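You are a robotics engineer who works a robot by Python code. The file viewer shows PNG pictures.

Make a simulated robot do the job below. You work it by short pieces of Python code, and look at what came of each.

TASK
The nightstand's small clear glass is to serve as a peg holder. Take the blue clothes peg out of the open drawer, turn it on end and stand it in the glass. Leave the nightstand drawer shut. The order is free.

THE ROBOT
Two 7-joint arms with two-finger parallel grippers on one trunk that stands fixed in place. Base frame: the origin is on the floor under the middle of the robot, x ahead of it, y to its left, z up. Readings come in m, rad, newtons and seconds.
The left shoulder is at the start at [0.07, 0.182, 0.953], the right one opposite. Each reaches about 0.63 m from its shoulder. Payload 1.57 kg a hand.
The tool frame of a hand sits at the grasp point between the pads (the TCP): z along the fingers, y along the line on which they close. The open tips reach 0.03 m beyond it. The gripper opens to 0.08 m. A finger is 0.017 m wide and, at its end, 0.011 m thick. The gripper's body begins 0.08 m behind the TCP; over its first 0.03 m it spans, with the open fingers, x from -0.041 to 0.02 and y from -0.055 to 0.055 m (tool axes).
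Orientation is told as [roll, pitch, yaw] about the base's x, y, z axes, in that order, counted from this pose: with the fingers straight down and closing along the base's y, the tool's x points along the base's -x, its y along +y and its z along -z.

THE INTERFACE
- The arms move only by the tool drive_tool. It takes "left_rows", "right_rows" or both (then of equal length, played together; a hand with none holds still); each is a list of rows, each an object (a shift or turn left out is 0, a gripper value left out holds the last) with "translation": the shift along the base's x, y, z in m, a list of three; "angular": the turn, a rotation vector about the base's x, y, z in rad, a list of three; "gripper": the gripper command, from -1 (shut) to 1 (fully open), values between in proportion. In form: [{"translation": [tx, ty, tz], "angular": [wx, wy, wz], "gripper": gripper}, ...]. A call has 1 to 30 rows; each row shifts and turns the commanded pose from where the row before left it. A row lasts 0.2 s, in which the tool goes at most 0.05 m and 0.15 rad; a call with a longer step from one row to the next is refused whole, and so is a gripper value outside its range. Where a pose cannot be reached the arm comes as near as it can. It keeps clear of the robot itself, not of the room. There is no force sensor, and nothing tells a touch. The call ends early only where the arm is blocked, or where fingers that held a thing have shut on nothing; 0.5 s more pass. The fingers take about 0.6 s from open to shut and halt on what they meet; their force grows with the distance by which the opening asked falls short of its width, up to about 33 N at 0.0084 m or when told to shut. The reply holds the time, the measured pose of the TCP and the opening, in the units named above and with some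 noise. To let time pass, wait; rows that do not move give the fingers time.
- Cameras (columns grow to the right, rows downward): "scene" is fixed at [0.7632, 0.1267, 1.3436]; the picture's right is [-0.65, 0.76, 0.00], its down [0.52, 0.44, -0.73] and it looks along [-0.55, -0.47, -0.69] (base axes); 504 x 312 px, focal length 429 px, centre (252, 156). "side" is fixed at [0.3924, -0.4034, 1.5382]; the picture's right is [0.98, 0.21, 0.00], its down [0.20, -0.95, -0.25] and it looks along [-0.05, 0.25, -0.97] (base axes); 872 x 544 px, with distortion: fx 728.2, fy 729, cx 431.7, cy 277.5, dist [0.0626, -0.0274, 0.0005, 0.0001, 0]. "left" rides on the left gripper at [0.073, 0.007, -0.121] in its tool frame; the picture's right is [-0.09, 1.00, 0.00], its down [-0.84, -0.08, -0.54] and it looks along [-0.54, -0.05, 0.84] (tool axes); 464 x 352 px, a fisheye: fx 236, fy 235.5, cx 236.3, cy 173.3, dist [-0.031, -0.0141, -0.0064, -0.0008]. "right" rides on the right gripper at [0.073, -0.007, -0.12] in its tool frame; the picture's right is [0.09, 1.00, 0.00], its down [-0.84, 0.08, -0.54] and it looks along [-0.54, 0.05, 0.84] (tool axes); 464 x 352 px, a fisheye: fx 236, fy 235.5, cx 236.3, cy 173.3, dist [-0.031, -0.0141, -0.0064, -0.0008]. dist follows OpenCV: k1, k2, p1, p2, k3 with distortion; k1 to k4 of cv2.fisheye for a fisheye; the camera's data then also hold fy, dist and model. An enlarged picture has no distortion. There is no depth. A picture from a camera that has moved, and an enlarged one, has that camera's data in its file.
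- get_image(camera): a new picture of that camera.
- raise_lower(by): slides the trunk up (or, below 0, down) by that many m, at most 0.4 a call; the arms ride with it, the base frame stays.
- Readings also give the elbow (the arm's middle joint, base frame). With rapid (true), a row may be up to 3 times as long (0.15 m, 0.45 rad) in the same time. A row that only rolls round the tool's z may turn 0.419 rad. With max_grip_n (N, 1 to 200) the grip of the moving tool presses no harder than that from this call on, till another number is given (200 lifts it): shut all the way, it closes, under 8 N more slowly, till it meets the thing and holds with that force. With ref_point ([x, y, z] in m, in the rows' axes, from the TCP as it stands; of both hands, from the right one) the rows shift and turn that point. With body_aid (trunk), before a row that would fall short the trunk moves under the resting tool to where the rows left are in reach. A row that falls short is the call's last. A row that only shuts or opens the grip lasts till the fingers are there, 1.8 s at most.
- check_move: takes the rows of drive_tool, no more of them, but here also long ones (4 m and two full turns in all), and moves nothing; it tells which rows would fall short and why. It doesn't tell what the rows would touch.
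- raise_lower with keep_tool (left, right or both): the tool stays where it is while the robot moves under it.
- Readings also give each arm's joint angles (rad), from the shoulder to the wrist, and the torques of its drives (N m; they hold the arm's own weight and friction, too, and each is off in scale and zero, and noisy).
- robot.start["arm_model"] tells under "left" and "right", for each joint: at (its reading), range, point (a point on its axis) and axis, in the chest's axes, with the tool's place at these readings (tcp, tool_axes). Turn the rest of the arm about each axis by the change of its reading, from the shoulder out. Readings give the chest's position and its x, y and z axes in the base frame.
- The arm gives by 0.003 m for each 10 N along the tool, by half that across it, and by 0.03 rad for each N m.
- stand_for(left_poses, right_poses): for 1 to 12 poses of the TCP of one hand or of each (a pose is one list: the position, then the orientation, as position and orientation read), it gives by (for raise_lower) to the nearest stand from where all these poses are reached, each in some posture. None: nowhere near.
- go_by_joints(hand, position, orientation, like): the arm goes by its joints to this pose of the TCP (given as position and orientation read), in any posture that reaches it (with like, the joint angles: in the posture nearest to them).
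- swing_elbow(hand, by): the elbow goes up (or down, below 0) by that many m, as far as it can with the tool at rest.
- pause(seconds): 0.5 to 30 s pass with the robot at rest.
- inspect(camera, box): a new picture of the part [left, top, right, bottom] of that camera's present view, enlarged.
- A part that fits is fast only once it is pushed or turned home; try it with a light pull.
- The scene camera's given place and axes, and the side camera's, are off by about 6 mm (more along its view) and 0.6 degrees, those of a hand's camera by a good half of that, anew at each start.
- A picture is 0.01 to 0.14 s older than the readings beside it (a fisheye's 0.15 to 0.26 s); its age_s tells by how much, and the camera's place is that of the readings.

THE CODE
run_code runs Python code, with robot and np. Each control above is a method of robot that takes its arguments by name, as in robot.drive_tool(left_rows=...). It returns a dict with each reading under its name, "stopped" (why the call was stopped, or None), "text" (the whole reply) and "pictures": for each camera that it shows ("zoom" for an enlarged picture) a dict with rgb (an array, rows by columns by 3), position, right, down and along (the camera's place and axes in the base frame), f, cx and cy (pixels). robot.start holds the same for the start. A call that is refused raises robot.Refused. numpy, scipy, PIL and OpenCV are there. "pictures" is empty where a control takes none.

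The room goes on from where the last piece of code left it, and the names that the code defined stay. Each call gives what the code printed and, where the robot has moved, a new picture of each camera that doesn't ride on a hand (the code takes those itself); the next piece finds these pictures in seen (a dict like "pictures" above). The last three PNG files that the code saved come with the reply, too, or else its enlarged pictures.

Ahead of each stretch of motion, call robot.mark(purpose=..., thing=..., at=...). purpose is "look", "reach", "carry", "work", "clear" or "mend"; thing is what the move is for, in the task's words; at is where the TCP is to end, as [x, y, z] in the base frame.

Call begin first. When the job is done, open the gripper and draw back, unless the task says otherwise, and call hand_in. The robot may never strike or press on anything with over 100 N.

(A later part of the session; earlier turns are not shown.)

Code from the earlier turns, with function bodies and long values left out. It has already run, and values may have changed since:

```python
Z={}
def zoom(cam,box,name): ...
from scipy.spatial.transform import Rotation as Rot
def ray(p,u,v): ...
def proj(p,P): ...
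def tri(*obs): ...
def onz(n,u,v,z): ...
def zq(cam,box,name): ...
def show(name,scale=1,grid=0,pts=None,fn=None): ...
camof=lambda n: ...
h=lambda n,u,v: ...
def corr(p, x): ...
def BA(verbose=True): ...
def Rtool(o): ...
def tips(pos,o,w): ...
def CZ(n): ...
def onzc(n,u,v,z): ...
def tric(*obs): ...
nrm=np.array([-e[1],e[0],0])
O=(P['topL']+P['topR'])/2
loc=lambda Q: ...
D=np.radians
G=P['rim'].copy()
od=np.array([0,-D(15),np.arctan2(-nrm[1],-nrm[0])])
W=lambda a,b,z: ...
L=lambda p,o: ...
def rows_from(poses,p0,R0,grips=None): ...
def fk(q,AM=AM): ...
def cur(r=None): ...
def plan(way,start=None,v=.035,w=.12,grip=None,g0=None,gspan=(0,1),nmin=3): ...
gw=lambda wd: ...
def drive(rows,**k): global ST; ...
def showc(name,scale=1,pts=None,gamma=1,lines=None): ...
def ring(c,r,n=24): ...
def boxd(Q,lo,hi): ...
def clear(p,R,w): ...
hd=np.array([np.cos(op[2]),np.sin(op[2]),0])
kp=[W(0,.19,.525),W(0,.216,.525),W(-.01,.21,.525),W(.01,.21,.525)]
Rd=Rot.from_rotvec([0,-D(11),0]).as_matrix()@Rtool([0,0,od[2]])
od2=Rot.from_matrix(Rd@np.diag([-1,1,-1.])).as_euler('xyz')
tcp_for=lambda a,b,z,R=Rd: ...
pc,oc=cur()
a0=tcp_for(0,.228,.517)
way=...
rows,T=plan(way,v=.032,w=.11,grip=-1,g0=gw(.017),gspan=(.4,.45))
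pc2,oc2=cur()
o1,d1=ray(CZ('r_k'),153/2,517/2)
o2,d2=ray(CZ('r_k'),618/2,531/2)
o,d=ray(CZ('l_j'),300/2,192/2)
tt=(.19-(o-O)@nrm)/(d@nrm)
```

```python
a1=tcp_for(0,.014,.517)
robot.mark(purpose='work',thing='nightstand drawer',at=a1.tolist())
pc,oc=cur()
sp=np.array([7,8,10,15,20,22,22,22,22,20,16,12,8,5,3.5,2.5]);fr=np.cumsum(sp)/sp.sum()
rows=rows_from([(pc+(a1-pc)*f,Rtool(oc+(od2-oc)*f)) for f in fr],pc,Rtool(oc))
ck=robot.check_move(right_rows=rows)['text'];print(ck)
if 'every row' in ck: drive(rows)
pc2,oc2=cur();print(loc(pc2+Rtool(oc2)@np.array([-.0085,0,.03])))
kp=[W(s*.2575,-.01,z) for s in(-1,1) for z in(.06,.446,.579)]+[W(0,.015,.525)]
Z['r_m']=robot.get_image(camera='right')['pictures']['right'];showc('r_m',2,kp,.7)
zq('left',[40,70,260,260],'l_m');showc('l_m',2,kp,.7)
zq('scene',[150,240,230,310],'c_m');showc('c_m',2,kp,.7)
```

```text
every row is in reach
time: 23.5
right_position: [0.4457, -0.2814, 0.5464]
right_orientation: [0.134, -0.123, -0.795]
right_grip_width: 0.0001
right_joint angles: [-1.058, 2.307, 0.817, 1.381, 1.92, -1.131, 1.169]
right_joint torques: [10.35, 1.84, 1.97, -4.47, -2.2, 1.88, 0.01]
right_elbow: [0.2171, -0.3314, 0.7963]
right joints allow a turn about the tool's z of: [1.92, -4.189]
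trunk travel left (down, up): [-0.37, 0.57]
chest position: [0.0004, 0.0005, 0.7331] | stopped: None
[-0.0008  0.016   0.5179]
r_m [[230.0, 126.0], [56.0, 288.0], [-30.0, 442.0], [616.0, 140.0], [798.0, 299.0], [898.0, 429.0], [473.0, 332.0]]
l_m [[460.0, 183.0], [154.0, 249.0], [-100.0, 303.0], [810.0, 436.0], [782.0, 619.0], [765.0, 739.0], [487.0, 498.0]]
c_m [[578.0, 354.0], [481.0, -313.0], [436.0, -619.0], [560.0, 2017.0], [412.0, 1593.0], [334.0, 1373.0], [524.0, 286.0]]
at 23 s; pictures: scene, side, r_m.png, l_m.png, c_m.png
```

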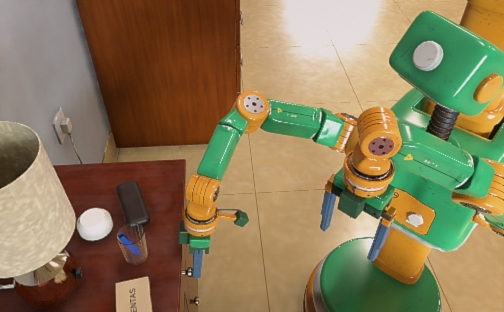

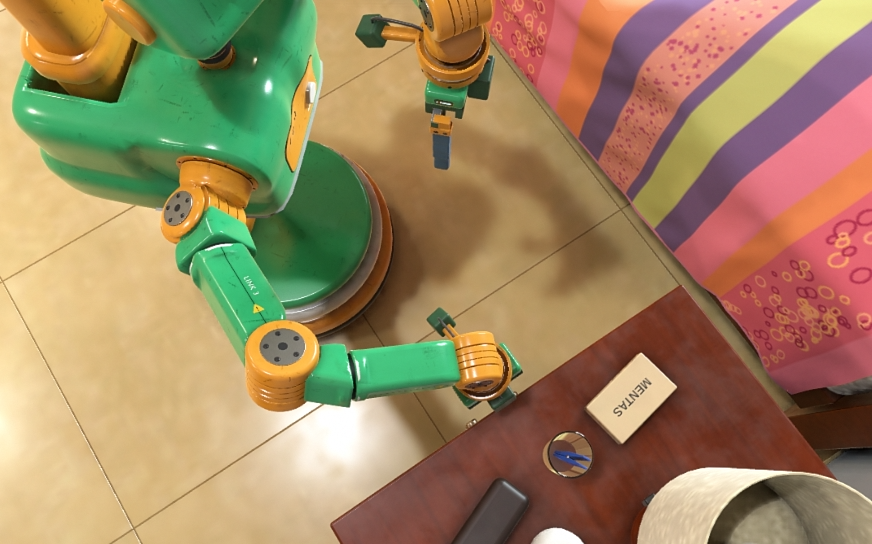

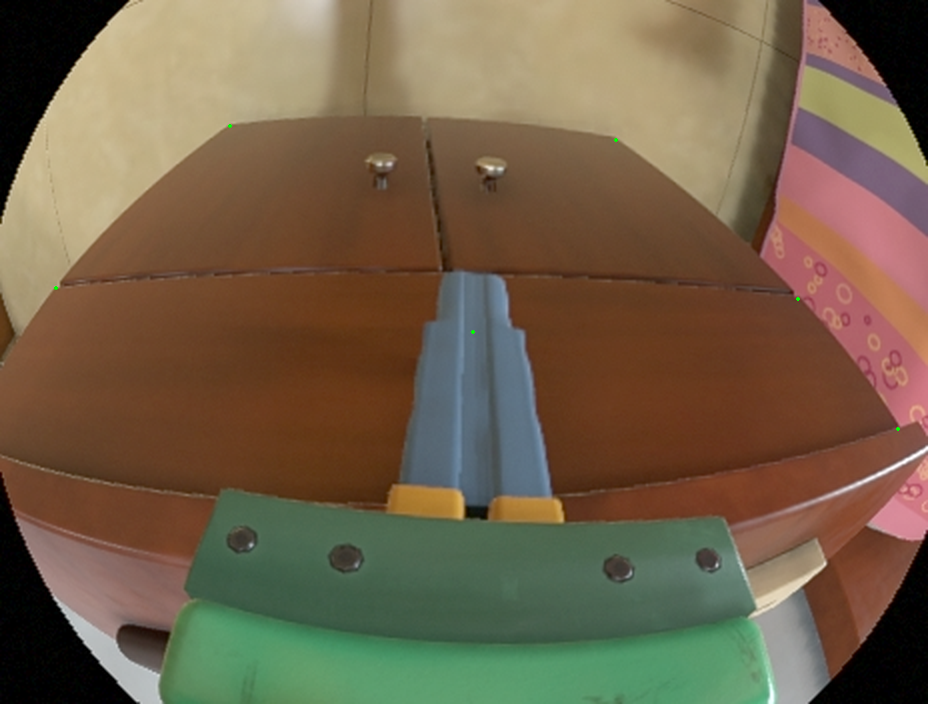

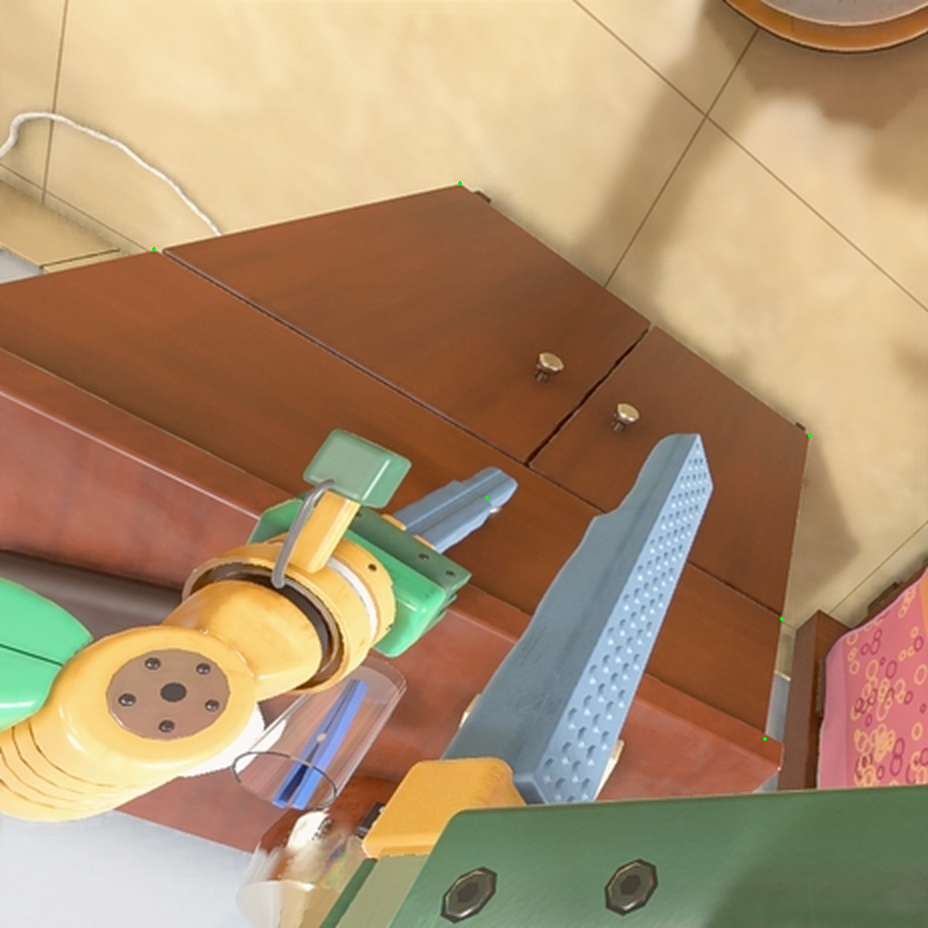

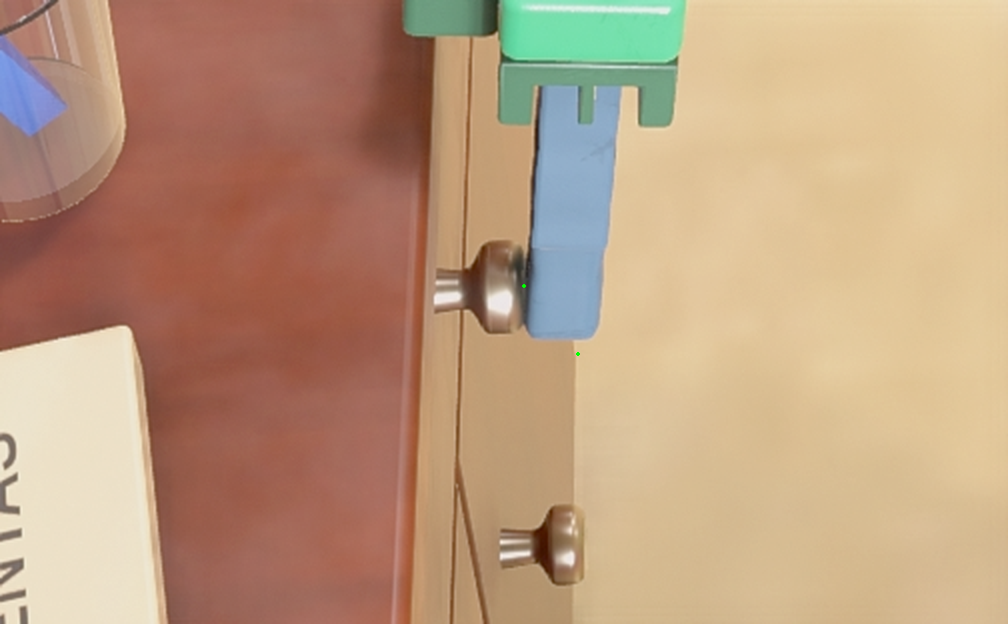

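```python
pc,oc=cur();end=pc+nrm*.085+[0,0,.06]
robot.mark(purpose='clear',thing='nightstand drawer',at=end.tolist())
rows,T=plan([(pc+nrm*.025+[0,0,.004],od2),(end,od2)],v=.028,grip=1,g0=-1,gspan=(.3,.7))
ck=robot.check_move(right_rows=rows)['text'];print(ck)
if 'every row' in ck: drive(rows,max_grip_n=200)
zq('scene',[110,215,230,310],'c_n');showc('c_n',2,kp,.7)
zq('side',[520,415,620,495],'s_n');showc('s_n',1,ring(G,.025,8),.8)
zq('left',[40,70,260,260],'l_n');showc('l_n',2,None,.7)
```

```text
every row is in reach
time: 25.2
right_position: [0.3883, -0.2232, 0.607]
right_orientation: [0.142, -0.15, -0.804]
right_grip_width: 0.0802
right_joint angles: [-0.716, 2.264, 0.806, 1.855, 1.894, -1.257, 1.562]
right_joint torques: [5.95, 3.62, 1.82, -1.46, -0.04, 0.0, -0.03]
right_elbow: [0.1826, -0.339, 0.837]
right joints allow a turn about the tool's z of: [1.571, -4.538]
trunk travel left (down, up): [-0.37, 0.57]
chest position: [0.0011, -0.0012, 0.7333] | stopped: None
c_n [[690.0, 425.0], [618.0, -66.0], [585.0, -292.0], [677.0, 1650.0], [567.0, 1338.0], [510.0, 1176.0], [650.0, 375.0]]
s_n [[590.0, 301.0], [561.0, 184.0], [462.0, 118.0], [350.0, 141.0], [290.0, 239.0], [317.0, 356.0], [416.0, 423.0], [530.0, 400.0]]
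at 25 s; pictures: scene, side, c_n.png, s_n.png, l_n.png
```

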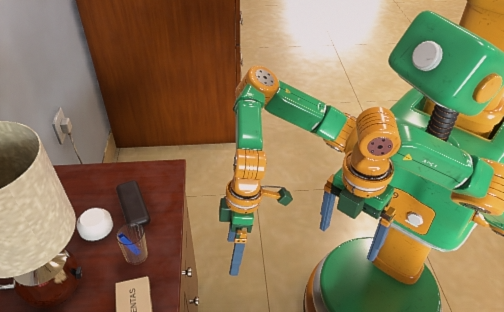

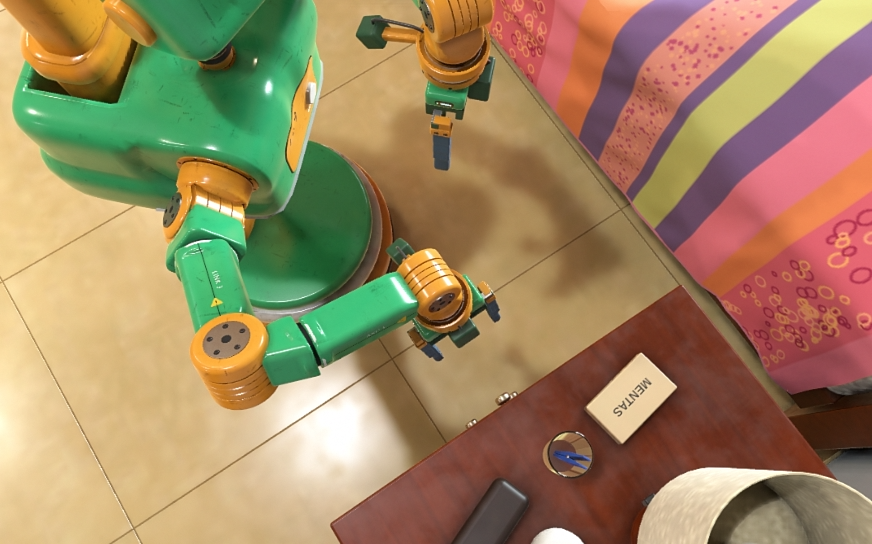

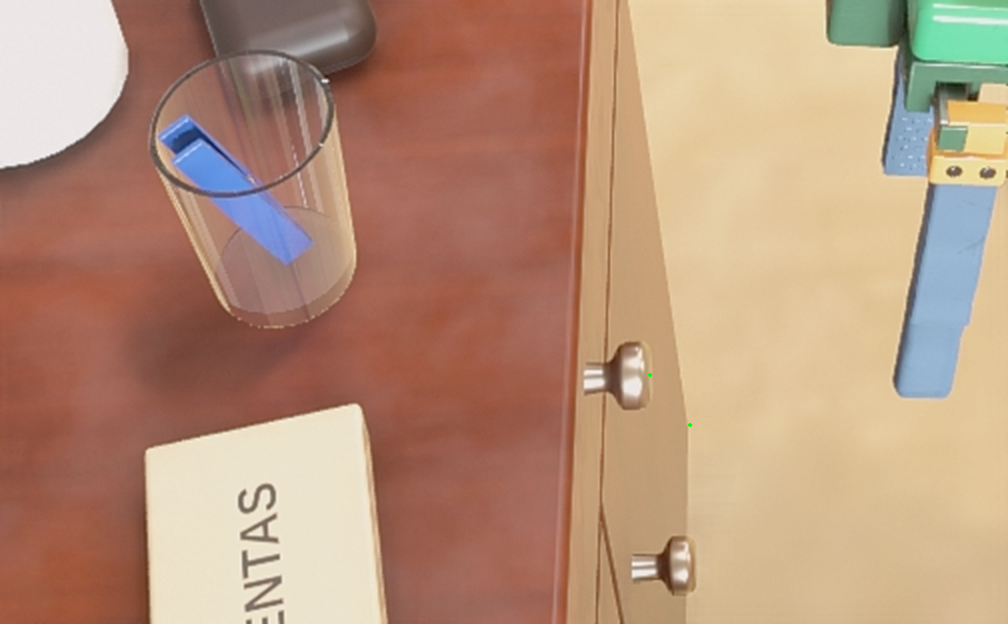

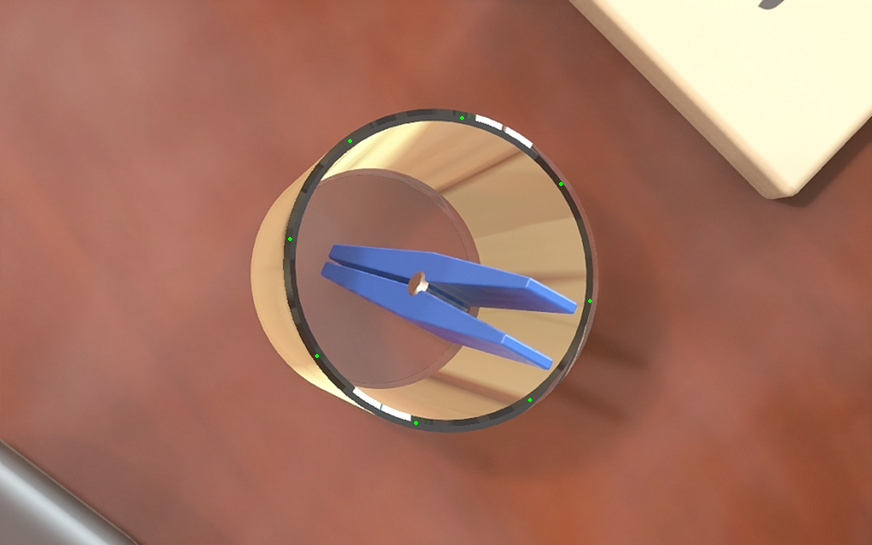

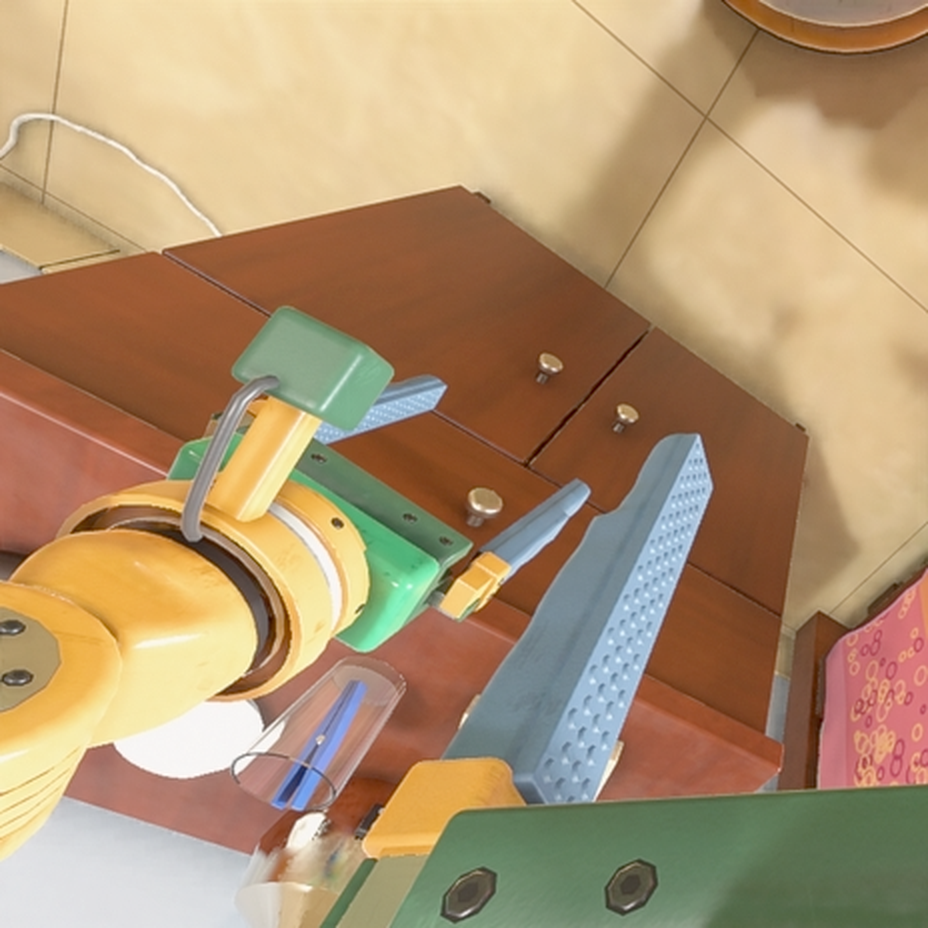

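Request:
hand_in()

```text
Handed in.
```

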